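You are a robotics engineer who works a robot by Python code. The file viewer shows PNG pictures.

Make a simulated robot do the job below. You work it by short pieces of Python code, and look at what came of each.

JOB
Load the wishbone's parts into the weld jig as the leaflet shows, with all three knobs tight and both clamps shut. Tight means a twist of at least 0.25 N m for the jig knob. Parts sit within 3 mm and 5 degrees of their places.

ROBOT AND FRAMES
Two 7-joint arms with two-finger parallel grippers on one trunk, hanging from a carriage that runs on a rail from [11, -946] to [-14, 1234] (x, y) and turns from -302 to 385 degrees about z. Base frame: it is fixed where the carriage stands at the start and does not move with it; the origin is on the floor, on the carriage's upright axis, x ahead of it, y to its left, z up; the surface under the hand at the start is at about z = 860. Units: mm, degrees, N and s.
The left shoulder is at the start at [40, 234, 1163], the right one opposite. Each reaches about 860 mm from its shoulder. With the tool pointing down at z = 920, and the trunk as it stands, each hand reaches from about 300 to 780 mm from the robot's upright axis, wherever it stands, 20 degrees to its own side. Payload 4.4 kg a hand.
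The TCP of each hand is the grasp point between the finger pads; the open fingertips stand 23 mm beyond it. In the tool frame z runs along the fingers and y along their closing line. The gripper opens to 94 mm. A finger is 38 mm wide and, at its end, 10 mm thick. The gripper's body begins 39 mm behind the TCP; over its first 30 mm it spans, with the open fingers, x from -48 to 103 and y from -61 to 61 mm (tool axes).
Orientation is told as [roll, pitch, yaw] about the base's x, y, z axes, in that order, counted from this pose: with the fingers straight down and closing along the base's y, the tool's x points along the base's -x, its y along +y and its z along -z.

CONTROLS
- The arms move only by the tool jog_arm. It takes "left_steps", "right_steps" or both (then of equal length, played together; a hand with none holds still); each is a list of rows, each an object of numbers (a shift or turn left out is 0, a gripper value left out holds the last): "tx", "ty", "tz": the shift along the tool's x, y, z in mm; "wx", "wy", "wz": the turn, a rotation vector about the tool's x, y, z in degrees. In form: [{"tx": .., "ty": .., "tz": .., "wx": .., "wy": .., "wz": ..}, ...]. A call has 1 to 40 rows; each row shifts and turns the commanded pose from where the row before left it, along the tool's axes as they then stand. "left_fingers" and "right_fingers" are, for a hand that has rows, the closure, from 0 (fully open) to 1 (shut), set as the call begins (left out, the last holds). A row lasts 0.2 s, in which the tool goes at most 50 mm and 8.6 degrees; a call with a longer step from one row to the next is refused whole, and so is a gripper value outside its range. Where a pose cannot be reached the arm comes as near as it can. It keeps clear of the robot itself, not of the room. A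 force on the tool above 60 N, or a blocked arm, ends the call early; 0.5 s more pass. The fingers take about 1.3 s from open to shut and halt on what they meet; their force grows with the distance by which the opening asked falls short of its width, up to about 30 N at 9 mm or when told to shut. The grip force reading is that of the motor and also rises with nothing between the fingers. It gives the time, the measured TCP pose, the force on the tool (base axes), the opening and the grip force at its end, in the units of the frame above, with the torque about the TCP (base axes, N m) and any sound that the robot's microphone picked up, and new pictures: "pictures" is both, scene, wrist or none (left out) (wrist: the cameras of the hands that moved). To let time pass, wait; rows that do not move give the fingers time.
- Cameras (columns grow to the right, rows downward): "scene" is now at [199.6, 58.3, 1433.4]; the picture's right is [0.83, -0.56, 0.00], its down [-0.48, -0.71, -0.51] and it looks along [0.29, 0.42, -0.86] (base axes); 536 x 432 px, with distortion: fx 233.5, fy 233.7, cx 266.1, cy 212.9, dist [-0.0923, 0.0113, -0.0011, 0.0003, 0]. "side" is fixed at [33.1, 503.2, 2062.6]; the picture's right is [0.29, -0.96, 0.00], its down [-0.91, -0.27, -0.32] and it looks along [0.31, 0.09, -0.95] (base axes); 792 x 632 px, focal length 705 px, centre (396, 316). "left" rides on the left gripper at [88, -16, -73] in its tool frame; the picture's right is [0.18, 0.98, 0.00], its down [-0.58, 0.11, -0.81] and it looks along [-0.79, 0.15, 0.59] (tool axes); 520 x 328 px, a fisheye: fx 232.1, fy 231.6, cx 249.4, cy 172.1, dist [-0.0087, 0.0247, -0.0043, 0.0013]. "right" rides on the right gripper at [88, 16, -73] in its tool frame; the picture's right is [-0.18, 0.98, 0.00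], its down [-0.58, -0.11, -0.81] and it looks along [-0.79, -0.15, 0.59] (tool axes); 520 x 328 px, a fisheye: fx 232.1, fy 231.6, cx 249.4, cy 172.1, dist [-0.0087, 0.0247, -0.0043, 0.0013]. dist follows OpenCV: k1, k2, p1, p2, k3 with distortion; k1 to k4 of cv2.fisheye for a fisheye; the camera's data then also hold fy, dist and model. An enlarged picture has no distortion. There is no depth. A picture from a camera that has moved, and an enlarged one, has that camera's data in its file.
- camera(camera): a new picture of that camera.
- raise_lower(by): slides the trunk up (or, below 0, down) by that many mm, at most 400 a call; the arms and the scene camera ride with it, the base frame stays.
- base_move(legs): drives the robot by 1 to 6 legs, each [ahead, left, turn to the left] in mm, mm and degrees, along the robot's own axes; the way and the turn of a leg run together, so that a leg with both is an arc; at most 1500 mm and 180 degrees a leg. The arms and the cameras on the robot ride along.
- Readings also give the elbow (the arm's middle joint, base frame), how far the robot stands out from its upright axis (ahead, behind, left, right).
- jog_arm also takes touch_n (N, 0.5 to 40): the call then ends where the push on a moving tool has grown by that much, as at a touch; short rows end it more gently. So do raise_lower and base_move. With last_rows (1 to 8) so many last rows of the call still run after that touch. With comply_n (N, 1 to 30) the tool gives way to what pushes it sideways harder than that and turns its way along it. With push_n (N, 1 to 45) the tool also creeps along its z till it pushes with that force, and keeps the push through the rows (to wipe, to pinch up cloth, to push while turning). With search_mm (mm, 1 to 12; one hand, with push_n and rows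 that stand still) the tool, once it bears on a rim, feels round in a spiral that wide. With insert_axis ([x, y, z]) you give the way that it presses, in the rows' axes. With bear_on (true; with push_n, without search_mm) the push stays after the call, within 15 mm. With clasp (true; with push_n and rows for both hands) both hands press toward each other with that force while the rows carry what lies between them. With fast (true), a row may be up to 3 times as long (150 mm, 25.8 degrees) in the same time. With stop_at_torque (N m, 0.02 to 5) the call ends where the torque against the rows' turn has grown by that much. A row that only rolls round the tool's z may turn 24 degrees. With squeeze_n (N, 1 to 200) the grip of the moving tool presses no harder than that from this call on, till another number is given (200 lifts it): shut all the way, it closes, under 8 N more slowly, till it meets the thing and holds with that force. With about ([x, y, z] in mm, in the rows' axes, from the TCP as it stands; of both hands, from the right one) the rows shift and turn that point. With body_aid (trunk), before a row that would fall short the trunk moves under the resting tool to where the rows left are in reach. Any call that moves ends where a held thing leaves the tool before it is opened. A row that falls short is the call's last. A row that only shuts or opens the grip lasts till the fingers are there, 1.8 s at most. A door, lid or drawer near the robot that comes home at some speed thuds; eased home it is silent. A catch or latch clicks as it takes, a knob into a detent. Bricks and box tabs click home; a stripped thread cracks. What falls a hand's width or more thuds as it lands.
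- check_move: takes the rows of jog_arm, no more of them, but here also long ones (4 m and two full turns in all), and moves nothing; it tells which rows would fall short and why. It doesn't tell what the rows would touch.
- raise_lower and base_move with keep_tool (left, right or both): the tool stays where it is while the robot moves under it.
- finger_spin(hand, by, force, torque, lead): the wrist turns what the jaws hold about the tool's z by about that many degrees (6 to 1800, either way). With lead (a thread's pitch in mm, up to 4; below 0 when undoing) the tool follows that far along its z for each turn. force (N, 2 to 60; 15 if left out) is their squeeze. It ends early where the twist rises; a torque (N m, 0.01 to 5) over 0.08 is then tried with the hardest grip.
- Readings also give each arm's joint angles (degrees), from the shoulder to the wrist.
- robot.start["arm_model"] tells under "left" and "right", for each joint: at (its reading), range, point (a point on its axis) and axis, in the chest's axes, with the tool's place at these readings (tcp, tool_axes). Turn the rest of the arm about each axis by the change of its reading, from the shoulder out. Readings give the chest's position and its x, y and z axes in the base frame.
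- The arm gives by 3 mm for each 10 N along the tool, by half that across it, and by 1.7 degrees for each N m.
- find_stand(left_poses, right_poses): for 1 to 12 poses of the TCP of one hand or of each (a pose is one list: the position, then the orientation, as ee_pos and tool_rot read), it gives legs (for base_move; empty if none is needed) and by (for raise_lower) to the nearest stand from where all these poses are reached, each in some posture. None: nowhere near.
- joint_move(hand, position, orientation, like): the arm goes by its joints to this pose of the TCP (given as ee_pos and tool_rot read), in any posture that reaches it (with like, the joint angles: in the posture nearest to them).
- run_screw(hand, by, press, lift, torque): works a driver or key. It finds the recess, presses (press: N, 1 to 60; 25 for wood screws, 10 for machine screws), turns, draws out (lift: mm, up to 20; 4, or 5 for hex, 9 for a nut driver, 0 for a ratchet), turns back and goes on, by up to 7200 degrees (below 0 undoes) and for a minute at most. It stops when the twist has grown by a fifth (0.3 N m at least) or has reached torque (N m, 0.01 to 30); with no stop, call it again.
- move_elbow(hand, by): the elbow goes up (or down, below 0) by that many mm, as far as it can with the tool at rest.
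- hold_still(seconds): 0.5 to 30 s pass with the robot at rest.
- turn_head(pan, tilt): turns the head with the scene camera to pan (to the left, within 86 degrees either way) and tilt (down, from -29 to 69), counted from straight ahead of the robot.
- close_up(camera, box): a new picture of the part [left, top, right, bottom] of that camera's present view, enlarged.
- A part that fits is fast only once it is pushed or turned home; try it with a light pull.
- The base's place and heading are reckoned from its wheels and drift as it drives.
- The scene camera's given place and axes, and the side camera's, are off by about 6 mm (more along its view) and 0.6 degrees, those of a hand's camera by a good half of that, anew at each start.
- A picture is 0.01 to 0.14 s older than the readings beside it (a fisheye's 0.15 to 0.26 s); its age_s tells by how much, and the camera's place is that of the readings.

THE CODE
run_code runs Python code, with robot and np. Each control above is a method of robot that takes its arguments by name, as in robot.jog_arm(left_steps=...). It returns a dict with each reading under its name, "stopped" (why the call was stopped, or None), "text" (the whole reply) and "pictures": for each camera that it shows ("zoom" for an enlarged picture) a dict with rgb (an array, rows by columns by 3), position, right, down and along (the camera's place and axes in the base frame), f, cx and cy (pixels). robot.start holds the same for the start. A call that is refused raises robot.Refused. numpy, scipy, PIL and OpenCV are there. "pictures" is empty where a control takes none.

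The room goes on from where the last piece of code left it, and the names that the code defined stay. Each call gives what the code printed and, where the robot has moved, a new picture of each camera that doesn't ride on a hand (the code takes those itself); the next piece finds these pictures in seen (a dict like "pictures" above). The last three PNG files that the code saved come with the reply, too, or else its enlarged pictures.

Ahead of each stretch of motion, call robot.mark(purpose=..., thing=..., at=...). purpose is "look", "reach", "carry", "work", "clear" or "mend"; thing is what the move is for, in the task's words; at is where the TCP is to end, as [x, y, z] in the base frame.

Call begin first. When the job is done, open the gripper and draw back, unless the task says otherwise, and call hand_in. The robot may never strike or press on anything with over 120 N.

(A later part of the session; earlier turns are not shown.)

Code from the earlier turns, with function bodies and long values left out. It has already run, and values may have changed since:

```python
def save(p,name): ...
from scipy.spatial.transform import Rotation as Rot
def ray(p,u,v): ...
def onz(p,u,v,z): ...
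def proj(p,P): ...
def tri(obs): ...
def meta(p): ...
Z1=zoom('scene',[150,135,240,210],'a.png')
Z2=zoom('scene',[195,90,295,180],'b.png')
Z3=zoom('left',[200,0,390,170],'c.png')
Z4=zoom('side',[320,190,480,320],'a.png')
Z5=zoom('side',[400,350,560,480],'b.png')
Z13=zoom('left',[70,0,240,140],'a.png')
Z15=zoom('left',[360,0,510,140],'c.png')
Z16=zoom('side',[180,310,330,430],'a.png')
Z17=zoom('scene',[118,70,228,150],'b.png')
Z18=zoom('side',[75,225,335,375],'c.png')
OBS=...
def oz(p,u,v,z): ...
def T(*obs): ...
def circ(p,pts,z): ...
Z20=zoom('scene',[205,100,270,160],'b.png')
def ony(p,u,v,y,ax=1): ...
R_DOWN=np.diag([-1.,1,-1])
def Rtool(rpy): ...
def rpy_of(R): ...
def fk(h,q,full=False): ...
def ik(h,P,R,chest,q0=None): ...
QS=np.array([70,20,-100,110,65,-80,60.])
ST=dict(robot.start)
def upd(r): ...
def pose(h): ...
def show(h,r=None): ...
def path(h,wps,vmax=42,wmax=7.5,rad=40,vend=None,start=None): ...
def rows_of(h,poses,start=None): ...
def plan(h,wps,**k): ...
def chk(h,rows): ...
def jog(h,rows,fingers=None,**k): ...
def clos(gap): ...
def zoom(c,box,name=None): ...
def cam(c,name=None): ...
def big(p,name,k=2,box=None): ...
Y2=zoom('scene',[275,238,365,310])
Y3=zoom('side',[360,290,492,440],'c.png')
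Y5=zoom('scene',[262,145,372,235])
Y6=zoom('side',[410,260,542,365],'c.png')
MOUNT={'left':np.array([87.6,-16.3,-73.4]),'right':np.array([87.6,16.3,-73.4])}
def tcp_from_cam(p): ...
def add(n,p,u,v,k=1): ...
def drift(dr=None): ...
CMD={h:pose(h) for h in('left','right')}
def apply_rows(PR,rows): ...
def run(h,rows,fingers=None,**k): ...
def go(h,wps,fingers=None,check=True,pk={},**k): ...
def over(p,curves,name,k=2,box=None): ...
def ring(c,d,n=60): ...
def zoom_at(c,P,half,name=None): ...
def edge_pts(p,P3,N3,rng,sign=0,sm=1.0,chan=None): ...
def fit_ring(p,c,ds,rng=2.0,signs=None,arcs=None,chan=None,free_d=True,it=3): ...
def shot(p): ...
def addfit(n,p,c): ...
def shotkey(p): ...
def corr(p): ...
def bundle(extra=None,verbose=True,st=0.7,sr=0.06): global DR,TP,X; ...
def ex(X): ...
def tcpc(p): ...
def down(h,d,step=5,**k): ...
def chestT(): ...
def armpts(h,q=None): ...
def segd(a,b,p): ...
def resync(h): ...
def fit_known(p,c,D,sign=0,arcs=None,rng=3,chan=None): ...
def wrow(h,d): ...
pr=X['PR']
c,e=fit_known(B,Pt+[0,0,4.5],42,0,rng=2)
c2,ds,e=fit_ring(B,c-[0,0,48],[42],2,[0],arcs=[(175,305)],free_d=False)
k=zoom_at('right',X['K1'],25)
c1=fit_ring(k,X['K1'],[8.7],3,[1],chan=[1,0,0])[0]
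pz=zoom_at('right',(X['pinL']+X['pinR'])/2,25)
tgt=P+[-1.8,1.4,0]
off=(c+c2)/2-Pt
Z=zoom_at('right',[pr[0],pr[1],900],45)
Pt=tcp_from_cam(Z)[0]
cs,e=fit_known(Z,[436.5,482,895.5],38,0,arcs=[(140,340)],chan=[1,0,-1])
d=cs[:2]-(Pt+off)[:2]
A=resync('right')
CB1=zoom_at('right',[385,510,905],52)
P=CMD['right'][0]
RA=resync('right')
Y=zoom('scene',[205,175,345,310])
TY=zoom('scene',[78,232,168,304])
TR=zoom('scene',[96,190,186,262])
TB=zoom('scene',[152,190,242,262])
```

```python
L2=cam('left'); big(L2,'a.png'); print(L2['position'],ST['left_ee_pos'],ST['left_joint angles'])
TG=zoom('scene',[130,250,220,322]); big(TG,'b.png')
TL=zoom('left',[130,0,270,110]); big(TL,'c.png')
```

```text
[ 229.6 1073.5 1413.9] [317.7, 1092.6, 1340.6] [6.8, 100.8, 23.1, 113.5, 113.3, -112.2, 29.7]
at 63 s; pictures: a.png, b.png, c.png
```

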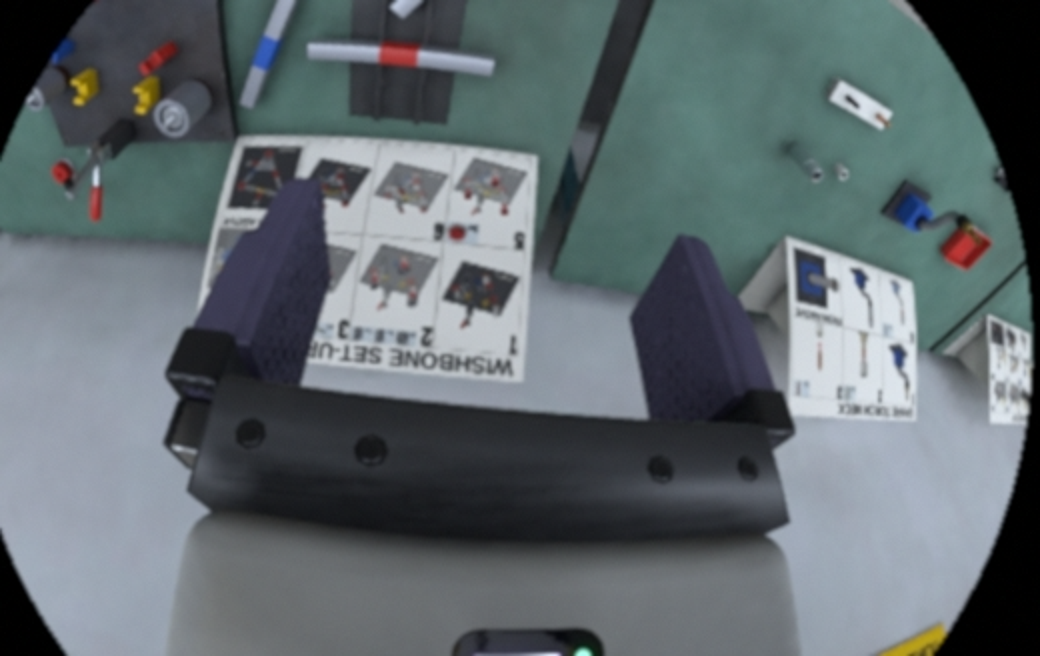

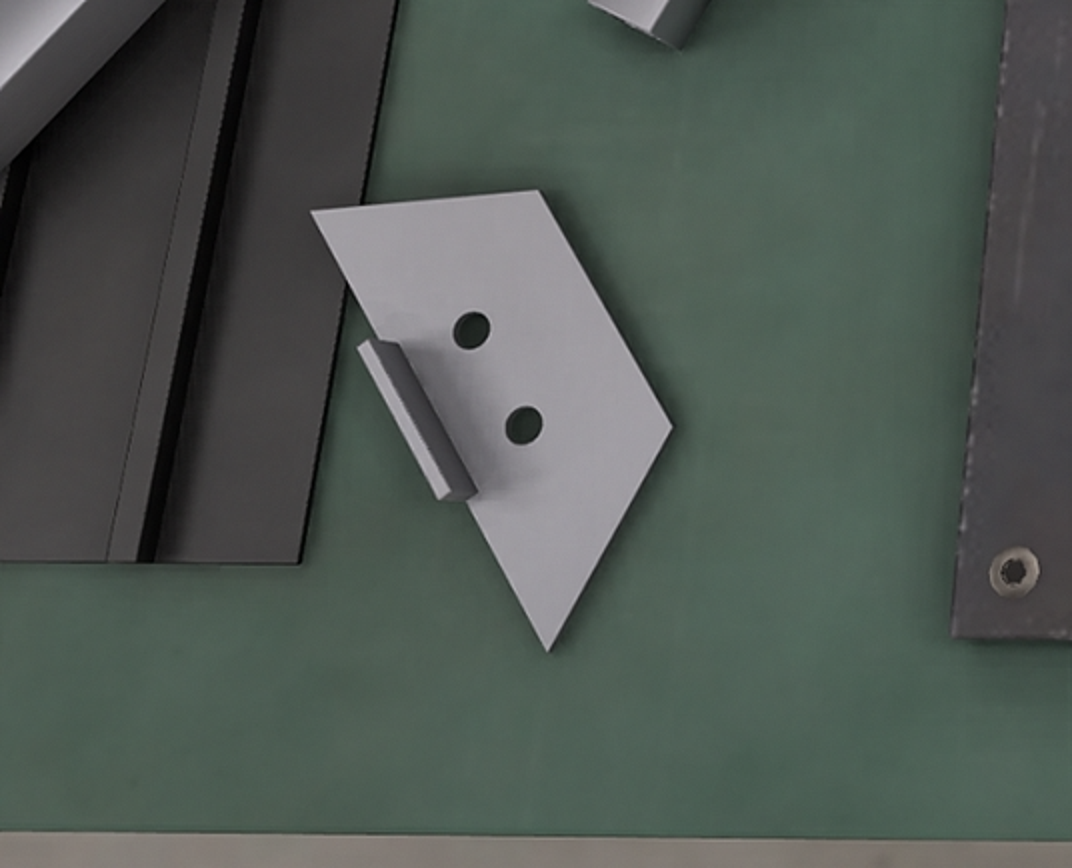

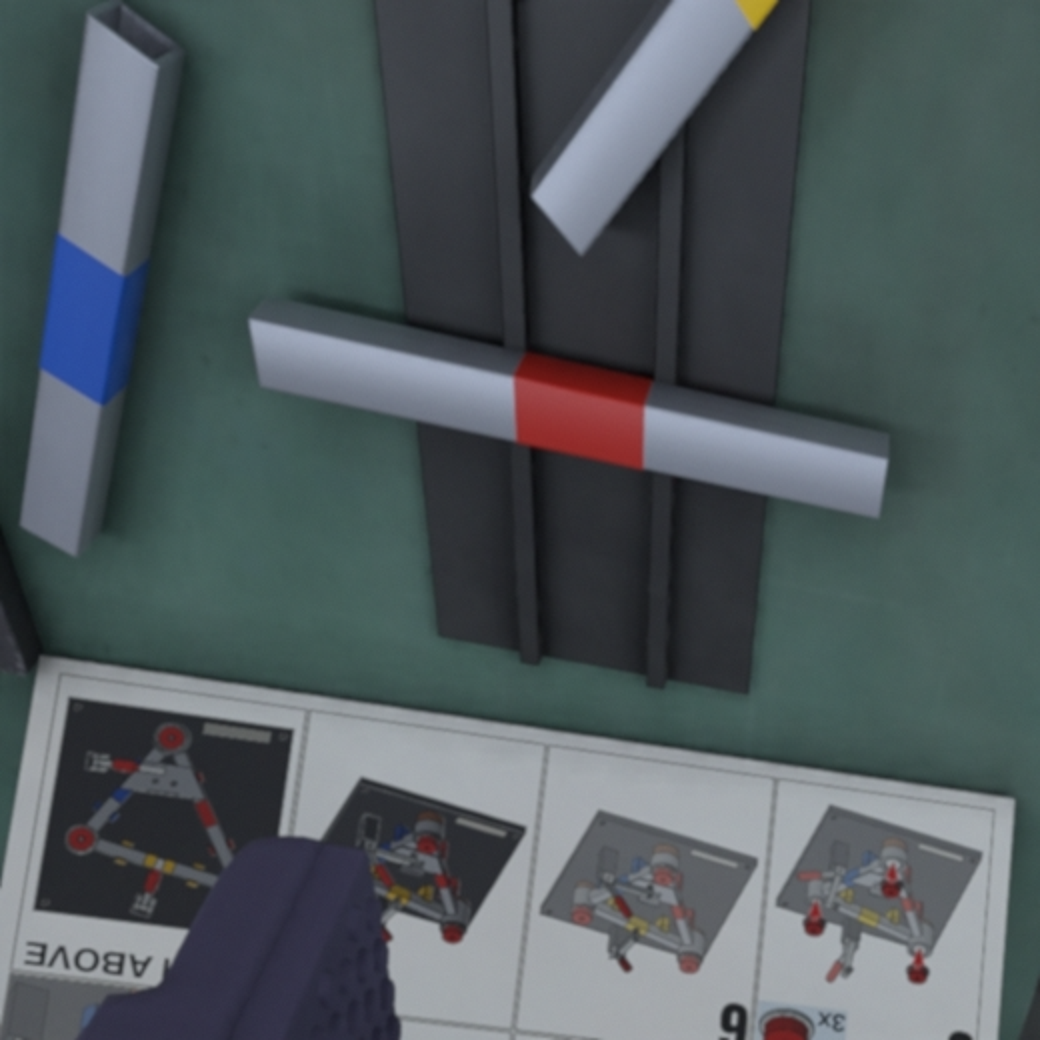

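```python
def addm(n,*obs):
    for p,u,v,k in obs: add(n,p,u,v,k)
addm('Ra',(Z18,197,136,1),(TR,127,392,2),(TL,879,518,2))
addm('Rb',(Z18,185,163,1),(TR,111,458,2),(TL,888,459,2),(Z17,259,76,1))
addm('Rc',(Z18,535,226,1),(TR,927,398,2),(TL,260,386,2))
addm('Rd',(Z18,527,256,1),(TR,920,467,2),(TL,248,320,2),(Z17,359,194,1))
addm('Rb1',(TR,431,462,2),(TL,645,406,2),(Z18,320,200,1)); addm('Rb2',(TR,597,464,2),(TL,514,376,2),(Z18,389,217,1))
addm('Ya',(Z18,31,460,1),(TY,108,728,2),(Z17,50,149,1))
addm('Yb',(Z18,44,482,1),(TY,145,775,2),(Z17,41,160,1))
addm('Yc',(Z18,325,265,1),(TY,694,127,2),(TL,581,256,2),(Z17,263,143,1))
addm('Yd',(Z18,340,288,1),(TY,733,167,2),(TL,531,196,2),(Z17,255,151,1))
addm('Ye',(Z18,356,301,1),(TY,789,187,2),(Z17,262,177,1))
addm('Yb1',(TY,472,350,2),(Z18,212,338,1),(Z17,177,145,1)); addm('Yb2',(TY,512,396,2),(Z18,226,361,1),(Z17,170,157,1)); addm('Yb3',(TY,577,407,2),(Z18,244,376,1),(Z17,179,183,1))
addm('Ba',(Z18,527,357,1),(TB,310,705,2),(TL,158,63,2))
addm('Bb',(Z18,551,376,1),(TB,375,737,2),(TL,87,14,2))
addm('Bc',(Z18,718,160,1),(TB,650,150,2),(TL,77,557,2))
addm('Bd',(Z18,740,179,1),(TB,711,177,2),(TL,20,525,2))
for n,u,v in [('G1',472,330),('G2',524,425),('Ga',310,211),('Gb',539,190),('Gc',673,427),('Gd',548,653),('SNL',1014,571)]: add(n,TG,u,v,2)
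addm('Ta',(TG,357,347,2),(Z16,141,218,1),(Z17,189,251,1)); addm('Tb',(TG,371,339,2),(Z16,151,215,1)); addm('Tc',(TG,438,499,2),(Z16,178,340,1),(Z17,158,286,1)); addm('Td',(TG,452,489,2),(Z16,187,336,1))
add('PL',TB,909,96,2); add('SFL',TB,861,19,2)
for n,u,v in [('SNL',153,798),('SNR',896,805),('SFR',834,104),('PN',555,718),('PR',808,254),('pinL',517.5,524),('pinR',587.5,525)]: add(n,Y,u,v,2)
OBS['Gc']=[o for o in OBS['Gc'] if o[0] is not Z15]
X=bundle(ex)
```

```text
scene [-1.91 -5.66 10.68 -0.29 -0.11 -0.4 ]
side [-1.35 -2.39  5.82  0.18  0.03  0.07]
left [ 0.77  0.62  2.38  0.06 -0.1  -0.11]
right [ 0.72 -1.03  2.21 -0.23  0.34 -0.02]
drift [1.26 1.18 0.01] tool [ 25.97  39.35 -48.4   21.58  18.44  47.64  22.56] [0.1 0.2 0.1 0.1 0.1 0.1 0.2 0.1 0.  0.1 0.3 0.2 0.3 0.4 0.1 0.1 0.3 0.5 0.7 0.3 0.2 0.  0.1 0.3 0.3 0.3]
('scene', 199.6, 58.3, 1433.4) [-0.15 -0.16 -0.11 -0.01  0.01 -0.  ]
('left', 243.1, 461.1, 1294.4) [ 0.05 -0.07 -0.1  -0.02  0.    0.  ]
('right', 429.1, 55.5, 1232.9) [ 0.03  0.17  0.14  0.01 -0.01  0.  ]
('scene', 209.9, 615.7, 1543.0) [ 0.73 -0.25  0.07 -0.05 -0.03 -0.01]
('right', 420.2, 676.0, 1352.5) [ 0.33 -0.98  0.25 -0.   -0.   -0.01]
('right', 558.5, 248.2, 1020.5) [-0.04 -0.22 -0.33 -0.02 -0.   -0.  ]
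('scene', 210.7, 614.2, 1547.8) [ 0.01  0.15 -0.16  0.01  0.01  0.03]
('right', 161.2, 572.2, 1108.3) [ 0.58  0.46 -0.74  0.01 -0.01  0.02]
('right', 399.8, 687.6, 1167.0) [-1.92  0.4  -0.42  0.01  0.03  0.01]
('right', 381.4, 415.8, 1113.2) [-0.15 -0.12  2.54  0.02 -0.01 -0.  ]
('scene', 210.7, 614.2, 1543.9) [-0.26  0.13  0.11  0.03  0.01 -0.  ]
('left', 229.6, 1073.5, 1413.9) [ 0.06  0.28 -0.01  0.02 -0.   -0.  ]
K1 [614.78 393.02 881.95] [0.1 0.2 0.3 0.8 0.2 0.4 0.1 0.2 0.2]
K2 [392.03 332.46 881.93] [0.1 0.1 0.3 0.2 0.1]
K3 [251.55 244.49 881.92] [0.2 0.1 0.3 0.3]
BA [648.93 255.23 890.76] [0.  0.1 0.5 0.2]
BB [443.76 183.61 918.96] [0.2 0.1 0.8 0.1 0.1]
BC [240.4  149.64 909.08] [0.1 0.1 0.1]
SFR [545.96 446.07 880.73] [0.1 0.3 0.6 0.5 0.5 0.1 0.2 0.1 0.1 0.3]
SNR [221.06 441.98 880.71] [0.2 0.2 0.1 0.3 0.5]
SNL [217.31 751.65 880.7 ] [0.2 0.2 0.5 0.9 0.2 0.1 0.2 0.5]
SFL [542.03 755.52 880.7 ] [0.3 0.6 0.2 0.1]
PL [481.21 724.78 963.93] [0.2 0.  0.3 0.2 0.2]
PR [436.95 482.24 958.47] [0.2 0.5 0.1 0.1 0.2]
PN [249.46 587.22 949.5 ] [0.1 0.5 0.2 0.2 0.1 0.3]
G1 [271.12 896.94 866.31] [0.1 0.3 0.6 0.1]
G2 [248.85 880.37 865.37] [0.  0.3 0.6 0.1]
Ga [299.65 942.85 867.14] [0.1 0.6 0.2]
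Gb [306.22 885.66 866.  ] [0.1 0.6 0.3 0.2]
Gc [249.44 843.95 863.35] [0.1 0.7 0.3]
Gd [196.88 866.21 864.06] [0.2 0.2 0.5 0.3]
pinL [324.07 602.27 942.86] [0.2 0.  0.7 0.1 0.3 0.2 0.1]
pinR [324.28 574.23 942.84] [0.1 0.1 0.2 0.1 0.1]
BA2 [641.85 170.02 890.75] [0.1 0.1]
Ra [ 421.14 1104.13  898.94] [0.3 0.2 0.2]
Rb [ 403.17 1104.08  898.03] [0.2 0.1 0.4 0.7]
Rc [424.09 891.74 899.15] [0.4 0.3 0.2]
Rd [405.99 890.74 897.45] [0.3 0.5 0.2 1.7]
Rb1 [ 403.95 1019.28  898.01] [0.2 0.1 0.3]
Rb2 [404.67 975.86 898.22] [0.4 0.5 0.7]
Ya [ 211.89 1120.82  885.3 ] [0.3 0.3 0.1]
Yb [ 201.42 1107.57  886.17] [0.4 0.1 0.7]
Yc [366.55 998.91 900.77] [0.8 0.1 0.6 0.8]
Yd [354.86 984.06 904.26] [0.6 0.4 0.3 1.2]
Ye [354.26 979.66 884.51] [0.8 0.8 1.5]
Yb1 [ 306.73 1046.76  895.31] [0.2 0.2 1.3]
Yb2 [ 295.62 1033.42  895.19] [0.3 0.7 1.1]
Yb3 [ 295.02 1028.97  874.4 ] [0.4 0.5 3.3]
Ba [350.89 872.93 885.04] [0.4 0.3 0.2]
Bb [343.63 855.58 885.6 ] [0.6 0.5 0.2]
Bc [500.4  807.09 885.03] [0.1 0.1 0.3]
Bd [492.36 790.08 886.  ] [0.5 0.4 0.2]
Ta [265.26 916.48 885.35] [0.2 0.1 0.6]
Tb [267.45 914.5  883.01] [0.3 0.1]
Tc [230.58 890.41 884.04] [0.3 0.2 0. ]
Td [233.06 888.89 881.23] [0.1 0. ]
at 63 s; pictures: none, as the robot has not moved
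```

```python
PN,PL,PR=X['PN'].copy(),X['PL'].copy(),X['PR'].copy()
print('c1 armtop',T((Z4,581,172),(Z2,352,41),(Y5,186/2,206/2)))
print('c1 pivot',T((Z4,587,316),(Z20,433,170)))
print('c1 handle tip',T((Z4,667,56),(Z2,457,66),(Z3,161,491),(Y5,221/2,66/2)))
print('c2 armtop',T((Z1,328,76),(Z5,358,128),(Z3,113,140),(Y2,723/2,228/2),(Y3,590,366)))
print('c2 handle tip',T((Z1,436,276),(Z5,555,230),(Z13,398,138),(Y3,761,451)))
print('c2 pivot',T((Z5,268,222),(Z1,337,218),(Y2,517/2,365/2),(Y3,513,446)))
print('c2 pad',T((Z5,290,116),(Z3,161,146),(Y2,596/2,230/2)))
def line(a,b):
    u=np.r_[(b-a)[:2],0]; L=np.linalg.norm(u); u/=L; return u,np.array([-u[1],u[0],0]),L
uB,vB,LB=line(PN,PR); uR,vR,LR=line(PN,PL); uY,vY,LY=line(PL,PR)
print(LB,LR,LY,np.degrees([np.arctan2(u[1],u[0]) for u in(uB,uR,uY)]))
def loc(P,o,u,v): d=P-o; return np.round([d@u,d@v,P[2]],1)
for nm,ob in [('top outer near L',[(CB1,412/2,511/2),(Y6,323,545)]),('top outer near R',[(CB1,693/2,466/2),(Y6,287,582)]),('top outer far L',[(CB1,343/2,917/2),(Y6,233,458)]),('top outer far R',[(CB1,552/2,892/2),(Y6,195,495)])]:
    t=T(*ob); print(nm,loc(t[0],PN,uB,vB),t[1])
for q in [(320,742),(527,714)]: print('floor far',[loc(oz(CB1,q[0]/2,q[1]/2,z),PN,uB,vB) for z in(906,908)])
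for q in [(372,404),(618,361)]: print('floor level outer near',[loc(oz(CB1,q[0]/2,q[1]/2,z),PN,uB,vB) for z in(906,908)])
for q in [(283,214),(497,171)]: print('base near',loc(oz(CB1,q[0]/2,q[1]/2,880.5),PN,uB,vB))
for nm,o,u,v,pts in [('blue',PN,uB,vB,[(598,545),(584,574),(677,586),(660,619),(704,361),(685,391),(774,402),(755,431)]),('red',PN,uR,vR,[(414,560),(434,591),(488,519),(504,549),(284,320),(300,347),(355,285),(372,312)]),('yel',PL,uY,vY,[(394,173),(429,177),(377,245),(412,250),(633,218),(669,222),(617,291),(654,296)])]:
    print(nm,[loc(oz(Y,a/2,b/2,920),o,u,v)[:2].tolist() for a,b in pts])
```

```text
c1 armtop (array([ 539.95,  586.56, 1031.39]), array([0.5, 1. , 0.6]))
c1 pivot (array([524.36, 575.73, 955.58]), array([0.1, 0.1]))
c1 handle tip (array([610.76, 573.76, 994.72]), array([1.1, 0.8, 1.4, 0.9]))
c2 armtop (array([ 308.03,  471.45, 1054.17]), array([0.5, 0.7, 0.4, 0.5, 0.2]))
c2 handle tip (array([309.3 , 402.31, 998.54]), array([0.3, 0.5, 0.9, 0.7]))
c2 pivot (array([295.64, 488.28, 958.92]), array([0.2, 0.9, 0.4, 0.4]))
c2 pad (array([ 307.94,  492.4 , 1048.44]), array([0.3, 0.2, 0.2]))
214.88707198443572 269.50592398276603 246.5507367226397 [ -29.25   30.69 -100.34]
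top outer near L [163.8 -18.2 918.5] [0.7 0.7]
top outer near R [148.5 -19.  919.9] [0.8 0.8]
top outer far L [163.6  17.3 919.2] [0.6 0.6]
top outer far R [148.2  17.  919.5] [0.5 0.5]
floor far [array([162.8,  10.3, 906. ]), array([163.4,   8.5, 908. ])]
floor far [array([147.1,  10.4, 906. ]), array([148.1,   8.6, 908. ])]
floor level outer near [array([162.8, -18.5, 906. ]), array([163.4, -19.7, 908. ])]
floor level outer near [array([147.6, -18.6, 906. ]), array([148.5, -19.8, 908. ])]
base near [163.3 -19.1 880.5]
base near [148.2 -19.3 880.5]
blue [[70.9, 17.9], [57.6, 17.2], [72.8, -18.2], [57.5, -18.4], [164.1, 16.4], [148.0, 17.3], [163.1, -18.1], [147.5, -16.7]]
red [[83.4, 17.3], [68.2, 16.1], [83.0, -17.9], [68.9, -17.5], [203.3, 17.1], [188.7, 16.6], [202.3, -17.7], [187.5, -18.4]]
yel [[62.5, 17.3], [78.7, 18.6], [62.8, -18.6], [78.7, -17.8], [173.3, 17.4], [189.6, 18.7], [172.0, -18.5], [188.5, -17.5]]
at 63 s; pictures: none, as the robot has not moved
```

```python
def boxpts(c,u,v,hx,hy,z0,z1,s=3):
    a=np.linspace(-hx,hx,max(2,int(2*hx/s)+1)); b=np.linspace(-hy,hy,max(2,int(2*hy/s)+1)); z=np.linspace(z0,z1,max(2,int((z1-z0)/s)+1))
    A,B,Zz=np.meshgrid(a,b,z); return np.array([c[0],c[1],0])+A.ravel()[:,None]*u+B.ravel()[:,None]*v+Zz.ravel()[:,None]*np.array([0,0,1.])
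def cylpts(c,r,z0,z1): return np.vstack([ring([c[0],c[1],z],2*rr,40) for z in np.linspace(z0,z1,max(2,int((z1-z0)/4))) for rr in (r,r/2)])
def barpts(a,b,r):
    a,b=np.array(a,float),np.array(b,float); d=(b-a)/np.linalg.norm(b-a); e=np.cross(d,[0.3,0.1,1]); e/=np.linalg.norm(e); f=np.cross(d,e)
    return np.vstack([a+(b-a)*t+r*(np.cos(w)*e+np.sin(w)*f) for t in np.linspace(0,1,int(np.linalg.norm(b-a)/3)+2) for w in np.linspace(0,2*np.pi,12,endpoint=False)])
ex_,ey_=np.array([1.,0,0]),np.array([0,1.,0])
OB={}
OB['c2base']=boxpts([308,485],ex_,ey_,14,15,880,970)
OB['c2arm']=np.vstack([barpts([308,488,959],[308,471.5,1055],8.5),barpts([308,466,1044],[308,493,1049],8.5)])
OB['c2handle']=np.vstack([barpts([308,488,959],[308.5,449,977],6),barpts([308.5,449,977],[309.3,402,998.5],10)])
OB['c1base']=boxpts([528.5,588],-vY*-1,uY,15,14,880,967)
OB['c1arm']=np.vstack([barpts([526.5,588,955.6],[540,586.5,1032],8.5),barpts([546,585.5,1022],[518,590,1027],8.5)])
OB['c1handle']=np.vstack([barpts([526.5,588,955.6],[570,581,975],6),barpts([570,581,975],[611,574,995],10)])
for n,c,r,z in [('PN',PN,28,936),('PL',PL,26,951),('PR',PR,21,945)]: OB[n]=np.vstack([cylpts(c,r,881,z),cylpts(c,4,z,c[2])])
OB['pins']=np.vstack([cylpts(X['pinL'],4,881,943),cylpts(X['pinR'],4,881,943)])
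for n,o,u,v,ts in [('blue',PN,uB,vB,(64.5,155.7)),('red',PN,uR,vR,(75.8,195.4)),('yel',PL,uY,vY,(70.7,180.9))]:
    OB[n+'cr']=np.vstack([boxpts(o+u*t,u,v,8,18,881,920) for t in ts])
OB['leaflet']=np.array([[556+148*t,y,860+266*t] for t in np.linspace(0,1,60) for y in np.arange(780,1200,8)])
def sdbox(q,lo,hi):
    d=np.maximum(np.array(lo)-q,q-np.array(hi)); return np.linalg.norm(np.maximum(d,0),axis=1)+np.minimum(d.max(1),0)
def sdcyl(q,r,z0,z1):
    d=np.stack([np.hypot(q[:,0],q[:,1])-r,np.maximum(z0-q[:,2],q[:,2]-z1)],1); return np.linalg.norm(np.maximum(d,0),axis=1)+np.minimum(d.max(1),0)
def sdcap(q,a,b,r):
    a,b=np.array(a,float),np.array(b,float); t=np.clip((q-a)@(b-a)/((b-a)@(b-a)),0,1); return np.linalg.norm(q-a-t[:,None]*(b-a),axis=1)-r
def clearance(h,P,R,gap,arm=True,thr=25,skip=()):
    R=Rtool(R) if np.ndim(R)==1 else R; P=np.array(P,float); cy=MOUNT[h][1]; out=[]
    if arm:
        c,Rc=chestT(); q,e,el=ik(h,Rc.T@(P-c),Rc.T@R,np.zeros(3),QS); pts=armpts(h,q)
    for n,W in OB.items():
        if n in skip: continue
        q_=(W-P)@R; g=gap/2; qa=q_.copy(); qa[:,1]=abs(qa[:,1])
        D={'finger':np.minimum(sdbox(qa,[-19,g,0],[19,g+10,23]),sdbox(qa,[-20,g,-60],[20,g+14,3])),'rail':sdbox(q_,[-27,-50,-64],[27,50,-39]),'body':sdbox(q_,[-29,-54,-96],[29,54,-64]),'bump':sdbox(q_,[-48,-28,-102],[-26,28,-60]),
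           'flange':sdcyl(q_,41,-125,-95),'wrist':sdcap(q_,[0,0,-160],[0,0,-164],56),'cam':np.minimum(sdcap(q_,[93,cy,-75],[94,cy,-77],24),sdcap(q_,[90,cy,-80],[35,cy/2,-110],10))}
        if arm: D['forearm']=sdcap(W,pts[4],pts[5],30); D['elbow']=sdcap(W,pts[3],pts[4],55)
        k=min(D,key=lambda k:D[k].min())
        if D[k].min()<thr: out.append((n,k,round(float(D[k].min()),1)))
    return out
def Ryl(yaw,lean=0,roll=0):
    # lean>0: the hand's top leans away from its camera (towards +yaw direction)
    return Rot.from_euler('z',yaw,degrees=True).as_matrix()@Rot.from_euler('y',lean,degrees=True).as_matrix()@Rot.from_euler('x',roll,degrees=True).as_matrix()@R_DOWN
def at(o,u,t,z): p=o+u*t; p[2]=z; return p
print('yel',clearance('left',at(PL,uY,125.8,934),Ryl(-100.3),34))
print('red',clearance('left',at(PN,uR,135.7,934),Ryl(30.7),34)); print('red2',clearance('left',at(PN,uR,135.7,934),Ryl(-149.3),34))
for sh,le in [(0,0),(15,0),(15,10),(18,15),(20,20)]:
    print('blue',sh,le,[clearance('left',at(PN,uB,111+sh,z),Ryl(-29.25,le),32) for z in (937,990)])
print('blue pick',clearance('left',[421.8+16.5,831.4-7.2,891],Ryl(-23.8,15),44))
```

```text
yel [('c1base', 'rail', 8.5), ('c1arm', 'body', 4.9), ('c1handle', 'rail', 20.6)]
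red []
red2 []
blue 0 0 [[('c2base', 'rail', 6.0), ('c2arm', 'body', 1.8), ('c2handle', 'rail', 12.8), ('pins', 'finger', 15.4), ('bluecr', 'finger', 17.7)], [('c2base', 'finger', 14.7), ('c2arm', 'rail', -0.8)]]
blue 15 0 [[('c2base', 'rail', 6.0), ('c2arm', 'body', 1.8), ('c2handle', 'rail', 12.8), ('bluecr', 'finger', 2.7)], [('c2base', 'finger', 14.7), ('c2arm', 'rail', -0.8)]]
blue 15 10 [[('c2base', 'rail', 9.0), ('c2arm', 'rail', 3.7), ('c2handle', 'rail', 16.9), ('bluecr', 'finger', 5.3)], [('c2base', 'finger', 14.7), ('c2arm', 'rail', 3.5)]]
blue 18 15 [[('c2base', 'finger', 11.1), ('c2arm', 'rail', 7.8), ('c2handle', 'rail', 20.0), ('bluecr', 'finger', 3.5)], [('c2base', 'finger', 14.8), ('c2arm', 'rail', 9.8)]]
blue 20 20 [[('c2base', 'finger', 11.9), ('c2arm', 'rail', 12.5), ('c2handle', 'rail', 23.2), ('PR', 'bump', 23.4), ('bluecr', 'finger', 2.5)], [('c2base', 'finger', 15.3), ('c2arm', 'rail', 14.9)]]
blue pick [('PL', 'body', 12.5)]
at 63 s; pictures: none, as the robot has not moved
```

```python
for sh,le in [(20,15),(22,15),(18,15)]: print('yel',sh,le,[clearance('left',at(PL,uY,125.8+sh,z),Ryl(-100.3,le),32) for z in (937.5,980,1020)])
print('blue',[clearance('left',at(PN,uB,111+16,z),Ryl(-29.25,20),32) for z in (937,990)])
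def Rf(yaw,pitch=0,roll=0): return Rot.from_euler('ZYX',[yaw,pitch,roll],degrees=True).as_matrix()
def Ry(a): return Rot.from_euler('y',a,degrees=True).as_matrix()
cY=(X['Ya']+X['Yb']+X['Yc']+X['Yd'])/4; FY=Rf(-38.5,-4.9,-6)
gY=cY+FY@np.array([20,0,6]); RgY=FY@Ry(15)@R_DOWN; print(gY,rpy_of(RgY))
resync('left')
hov=gY+FY@np.array([0,0,55])
robot.mark(purpose='reach',thing='yellow tube',at=gY.tolist())
go('left',[(hov+[0,0,110],RgY),(hov,RgY)],fingers=clos(46))
A=resync('left'); big(A,'a.png'); print(tcp_from_cam(A)[0])
```

```text
yel 20 15 [[('c1base', 'rail', 13.4), ('c1arm', 'body', 7.7), ('yelcr', 'finger', 11.7)], [('c1arm', 'rail', 10.0)], []]
yel 22 15 [[('c1base', 'rail', 13.9), ('c1arm', 'body', 9.0), ('yelcr', 'finger', 9.8)], [('c1arm', 'rail', 10.0)], []]
yel 18 15 [[('c1base', 'rail', 13.0), ('c1arm', 'body', 6.7), ('yelcr', 'finger', 13.6)], [('c1arm', 'rail', 9.9)], []]
blue [[('c2base', 'finger', 10.8), ('c2arm', 'rail', 9.2), ('c2handle', 'rail', 21.6), ('bluecr', 'finger', 6.3)], [('c2base', 'finger', 15.0), ('c2arm', 'rail', 11.6)]]
[ 299.27 1041.24  901.78] [ -6.07  10.02 -40.07]
left t 65.5 pos [ 296.9 1051.5  956. ] rot [ -6.1  10.  -40. ] F [-0.2  0.3  0.1] Tq [-0.01 -0.01 -0.03] gap 46.2 grip 0.1 q [  2.  77. -24. 122.  73. -89.  -4.] | stopped: None
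   > left joints allow a turn about the tool's z of: [170.0, -180.0]
   meas-cmd [-2.29  2.85 -0.27] [-0.03  0.    0.08]
[ 297.37 1049.67  958.3 ]
at 66 s; pictures: scene, side, a.png
```

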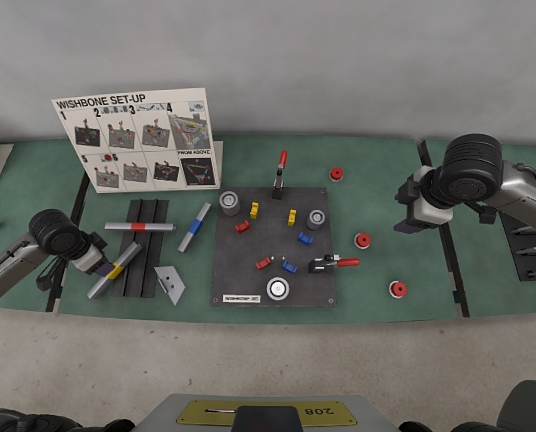

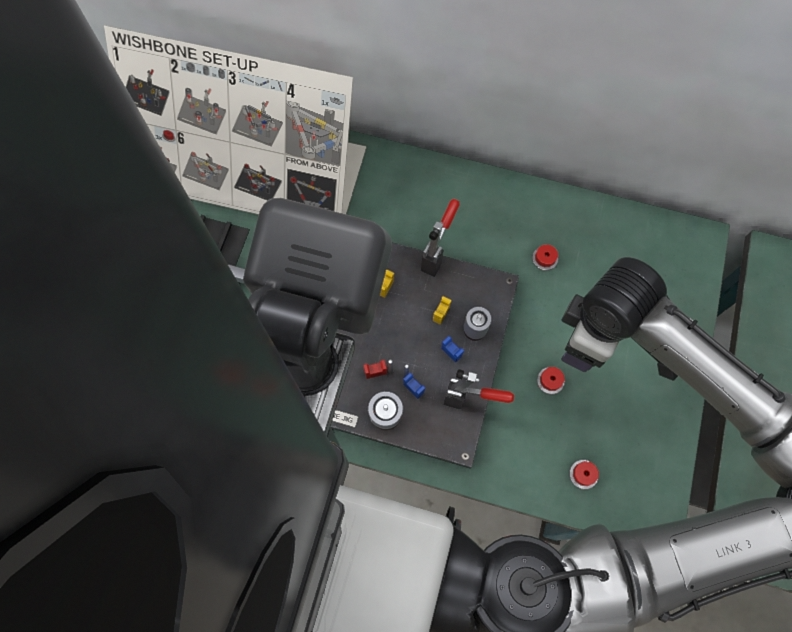

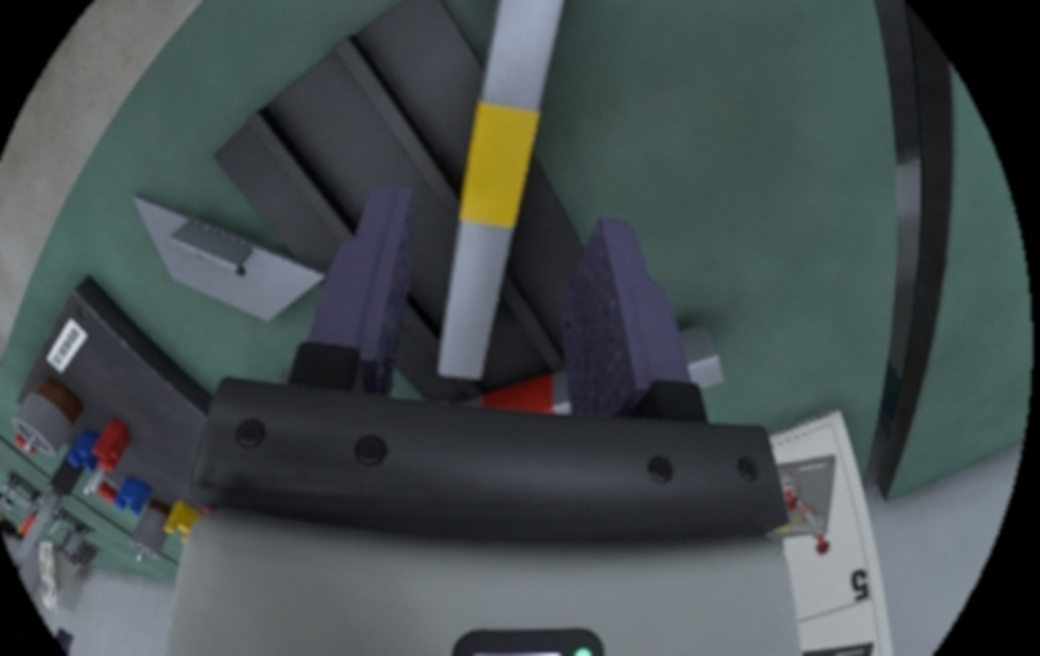

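```python
A1=zoom('left',[170,35,330,200]); 
def tube_curves(c,F,L,w=19,h=24.5,band=43.5):
    Q=lambda a,b,z: c+F@np.array([a,b,z])
    def seg(a,b): return np.linspace(a,b,12)
    cs=[]
    for s in(-1,1):
        cs.append(seg(Q(-L/2,s*w/2,0),Q(L/2,s*w/2,0))); cs.append(seg(Q(s*L/2,-w/2,0),Q(s*L/2,w/2,0))); cs.append(seg(Q(s*band/2,-w/2,0),Q(s*band/2,w/2,0)))
        cs.append(seg(Q(-L/2,s*w/2,-h),Q(L/2,s*w/2,-h)))
    return cs
over(A1,tube_curves(cY,FY,197.7),'a.png'); big(A1,'b.png')
A2=zoom_at('left',X['G1'],50); big(A2,'c.png')
```

```text
at 66 s; pictures: a.png, b.png, c.png
```

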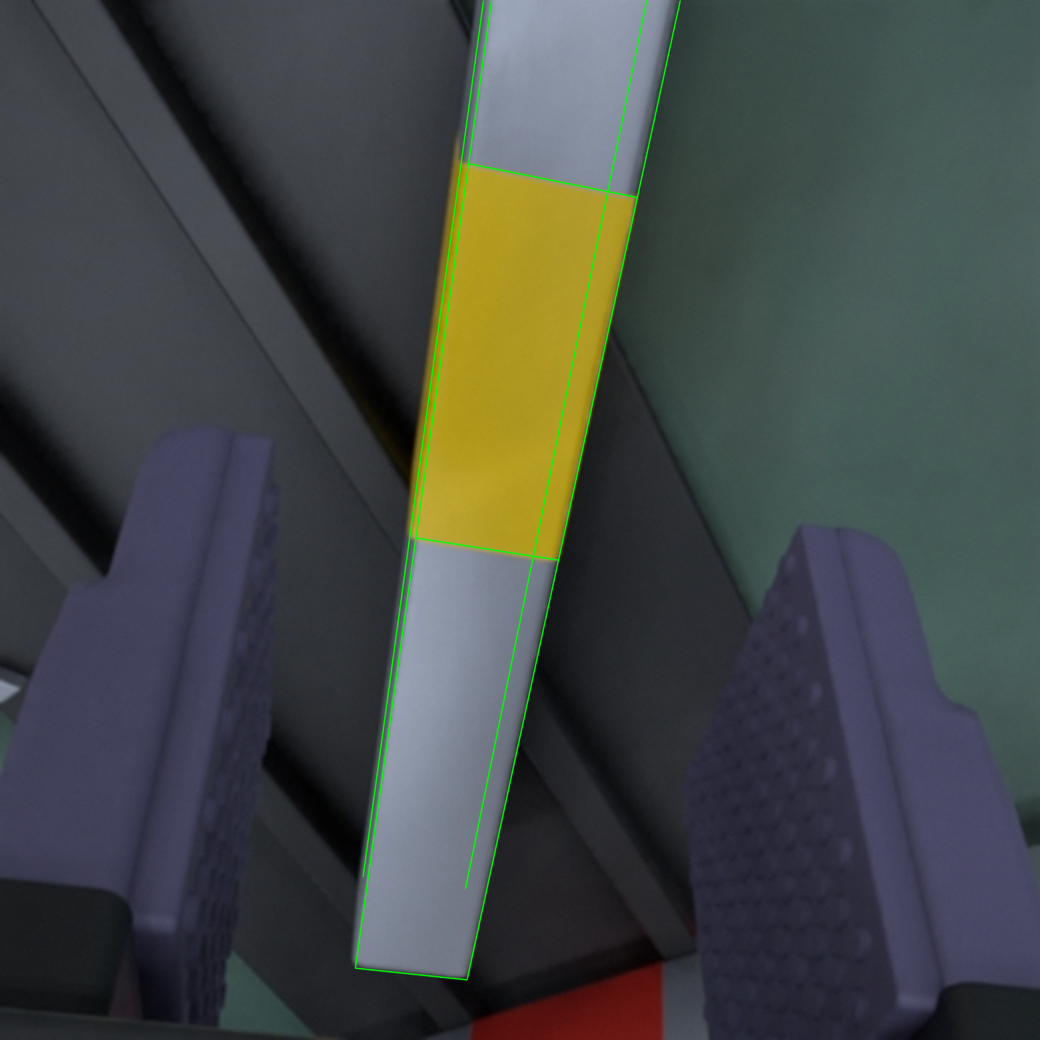

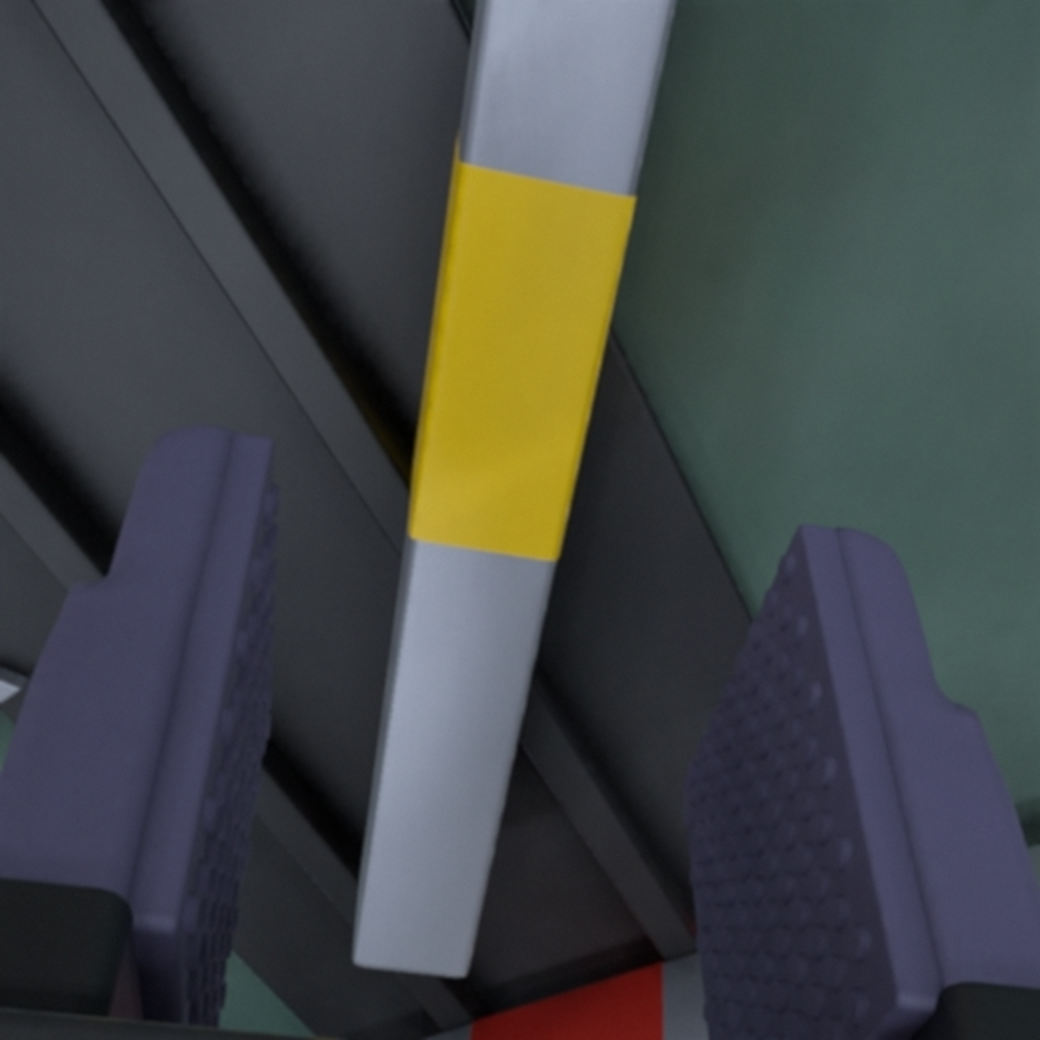

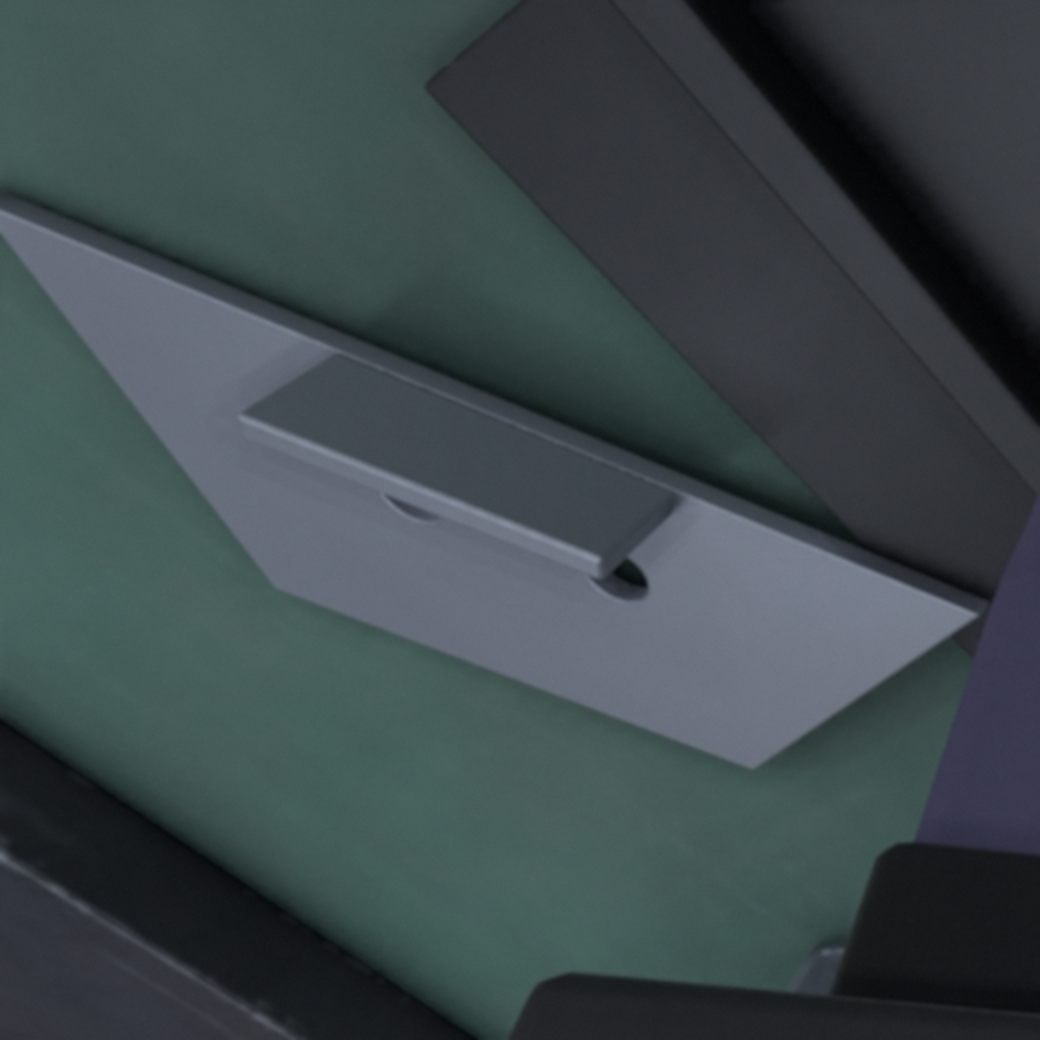

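```python
add('Ga',A2,981,614,2); add('Gb',A2,752,769,2); add('Gc',A2,275,587,2); add('Yc',A1,467,977,2); add('Yd',A1,355,965,2); add('Yb1',A1,559,560,2); add('Yb2',A1,412,538,2)
add('Ta',A2,601,560,2); add('Tc',A2,238,415,2)
CMD['left']=(tcp_from_cam(A1)[0],CMD['left'][1])
gY=cY+FY@np.array([22,0,6])
go('left',[(gY+FY@np.array([0,0,22]),RgY),(gY,RgY)],pk=dict(vmax=20))
A=cam('left'); print(tcp_from_cam(A)[0]-gY)
run('left',[{}],fingers=1.0)
A3=zoom('left',[170,20,330,200]); over(A3,tube_curves(cY,FY,197.7),'a.png'); print(tcp_from_cam(A3)[0]-gY)
```

```text
left t 67.0 pos [ 301.6 1041.8  899.8] rot [ -6.2  10.  -40. ] F [ 0.  -0.7 -0.2] Tq [ 0.04  0.02 -0.02] gap 46.2 grip 0.0 q [  3.  70. -29. 116.  65. -88.  -6.] | stopped: None
   > left joints allow a turn about the tool's z of: [170.0, -190.0]
   meas-cmd [ 0.77  1.8  -2.15] [-0.11  0.07  0.1 ]
[-0.22  0.13 -0.58]
left t 68.2 pos [ 301.6 1041.9  899.9] rot [ -6.2  10.  -40. ] F [0.5 0.3 0.6] Tq [-0.03 -0.01 -0.03] gap 19.9 grip 30.2 q [  3.  70. -29. 116.  65. -88.  -5.] | stopped: None
   > left joints allow a turn about the tool's z of: [170.0, -190.0]
   meas-cmd [ 0.77  1.9  -2.05] [-0.11  0.07  0.1 ]
[-0.26  0.17 -0.45]
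at 68 s; pictures: scene, side, a.png
```

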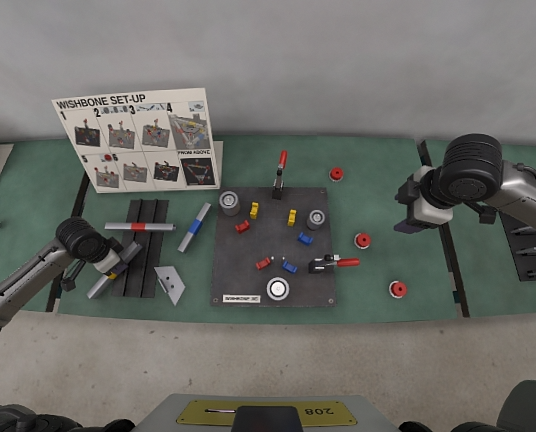

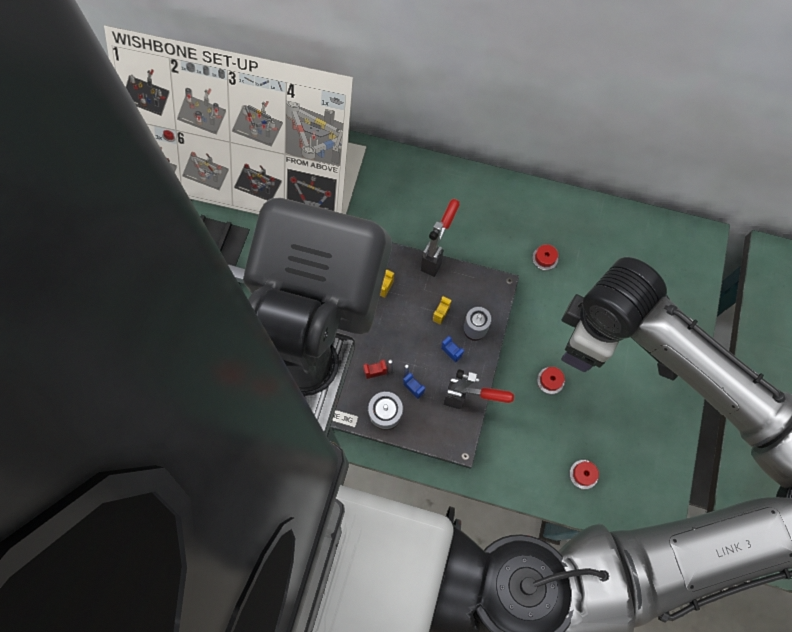

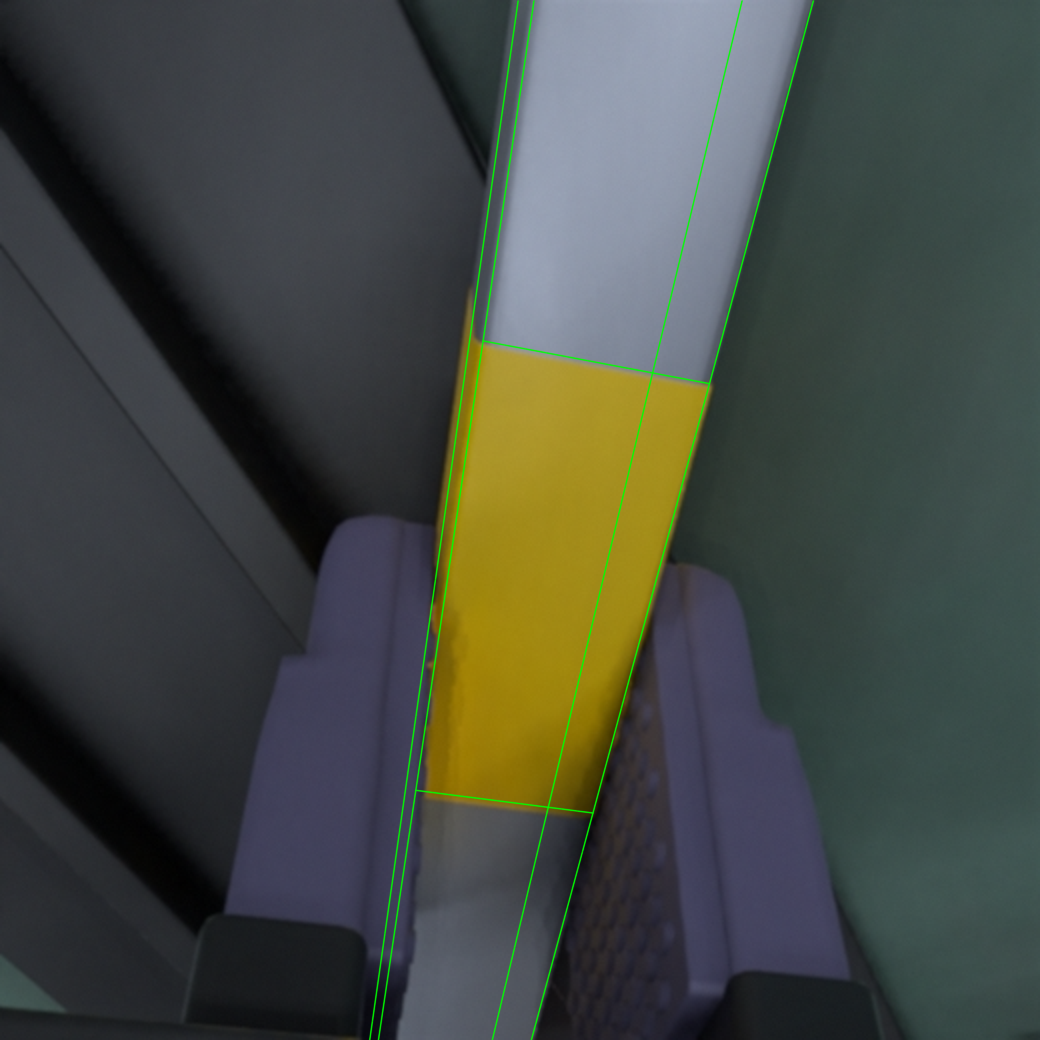

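```python
def pathclear(h,wps,gap,held=None,thr=15,**pk):
    ps=path(h,wps,start=CMD[h],**pk); worst={}
    for P,R in ps:
        for n,k,d in clearance(h,P,R,gap,arm=False,thr=thr): worst[(n,k)]=min(d,worst.get((n,k),99))
        if held is not None:
            c,F,lo,hi=held
            for n,W in OB.items():
                d=sdbox((((W-P)@R)-c)@F,lo,hi).min()
                if d<thr: worst[(n,'held')]=min(round(float(d),1),worst.get((n,'held'),99))
    return worst
Pt,Rt=tcp_from_cam(A3)
HC=Rt.T@(cY+FY@np.array([0.4,0,0])-Pt); HF=Rt.T@FY; print(HC,Rot.from_matrix(R_DOWN@HF).as_euler('ZYX',degrees=True))
HF=(Ry(15)@R_DOWN).T
def tcp_for(c,F): 
    R=F@HF.T; return c-R@HC,R
FYt=Rf(np.degrees(np.arctan2(uY[1],uY[0]))); cYt=at(PL,uY,125.8,932)
Ph,Rh=tcp_for(cYt+[0,0,53],FYt); print(Ph)
wps=[(gY+[0,0,75],Rf(-42,-2,-2)@HF.T),([390,800,1030],Rf(-85)@HF.T),(Ph+[-3,20,35],Rh),(Ph,Rh)]
print(pathclear('left',wps,20,(HC,HF,[-99,-10,-25],[99,10,0])))
robot.mark(purpose='carry',thing='yellow tube',at=tcp_for(cYt,FYt)[0].tolist())
```

```text
[19.11  0.02 10.85] [ -0.04 -14.89   0.21]
[454.79 580.1  990.53]
{('c1arm', 'rail'): 11.7, ('PL', 'held'): 9.0}
at 68 s; pictures: none, as the robot has not moved
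```

```python
go('left',wps,pk=dict(rad=50))
A=resync('left'); big(A,'a.png'); Pt,Rt=tcp_from_cam(A); print(Pt,rpy_of(Rt),rpy_of(Rh))
E1=zoom_at('scene',at(PL,uY,215,965),36); over(E1,tube_curves(Pt+Rt@HC,Rt@HF,197.7,20,25)+[ring([PR[0],PR[1],944],42)],'b.png')
E2=zoom_at('right',at(PL,uY,215,960),40); over(E2,tube_curves(Pt+Rt@HC,Rt@HF,197.7,20,25)+[ring([PR[0],PR[1],944],42)],'c.png')
```

```text
left t 72.0 pos [455.5 581.5 992.2] rot [  -0.4   15.  -100.4] F [ 0.6 -0.1 -2.9] Tq [-0.03  0.03 -0.05] gap 19.9 grip 30.0 q [ 77.   6. -96.  91.  74. -97. -15.] | stopped: None
   > left joints allow a turn about the tool's z of: [160.0, -190.0]
   meas-cmd [0.71 1.4  1.67] [0.07 0.38 0.05]
[456.52 580.83 990.54] [  -0.42   15.06 -100.46] [   0.     15.   -100.34]
at 72 s; pictures: scene, side, a.png, b.png, c.png
```

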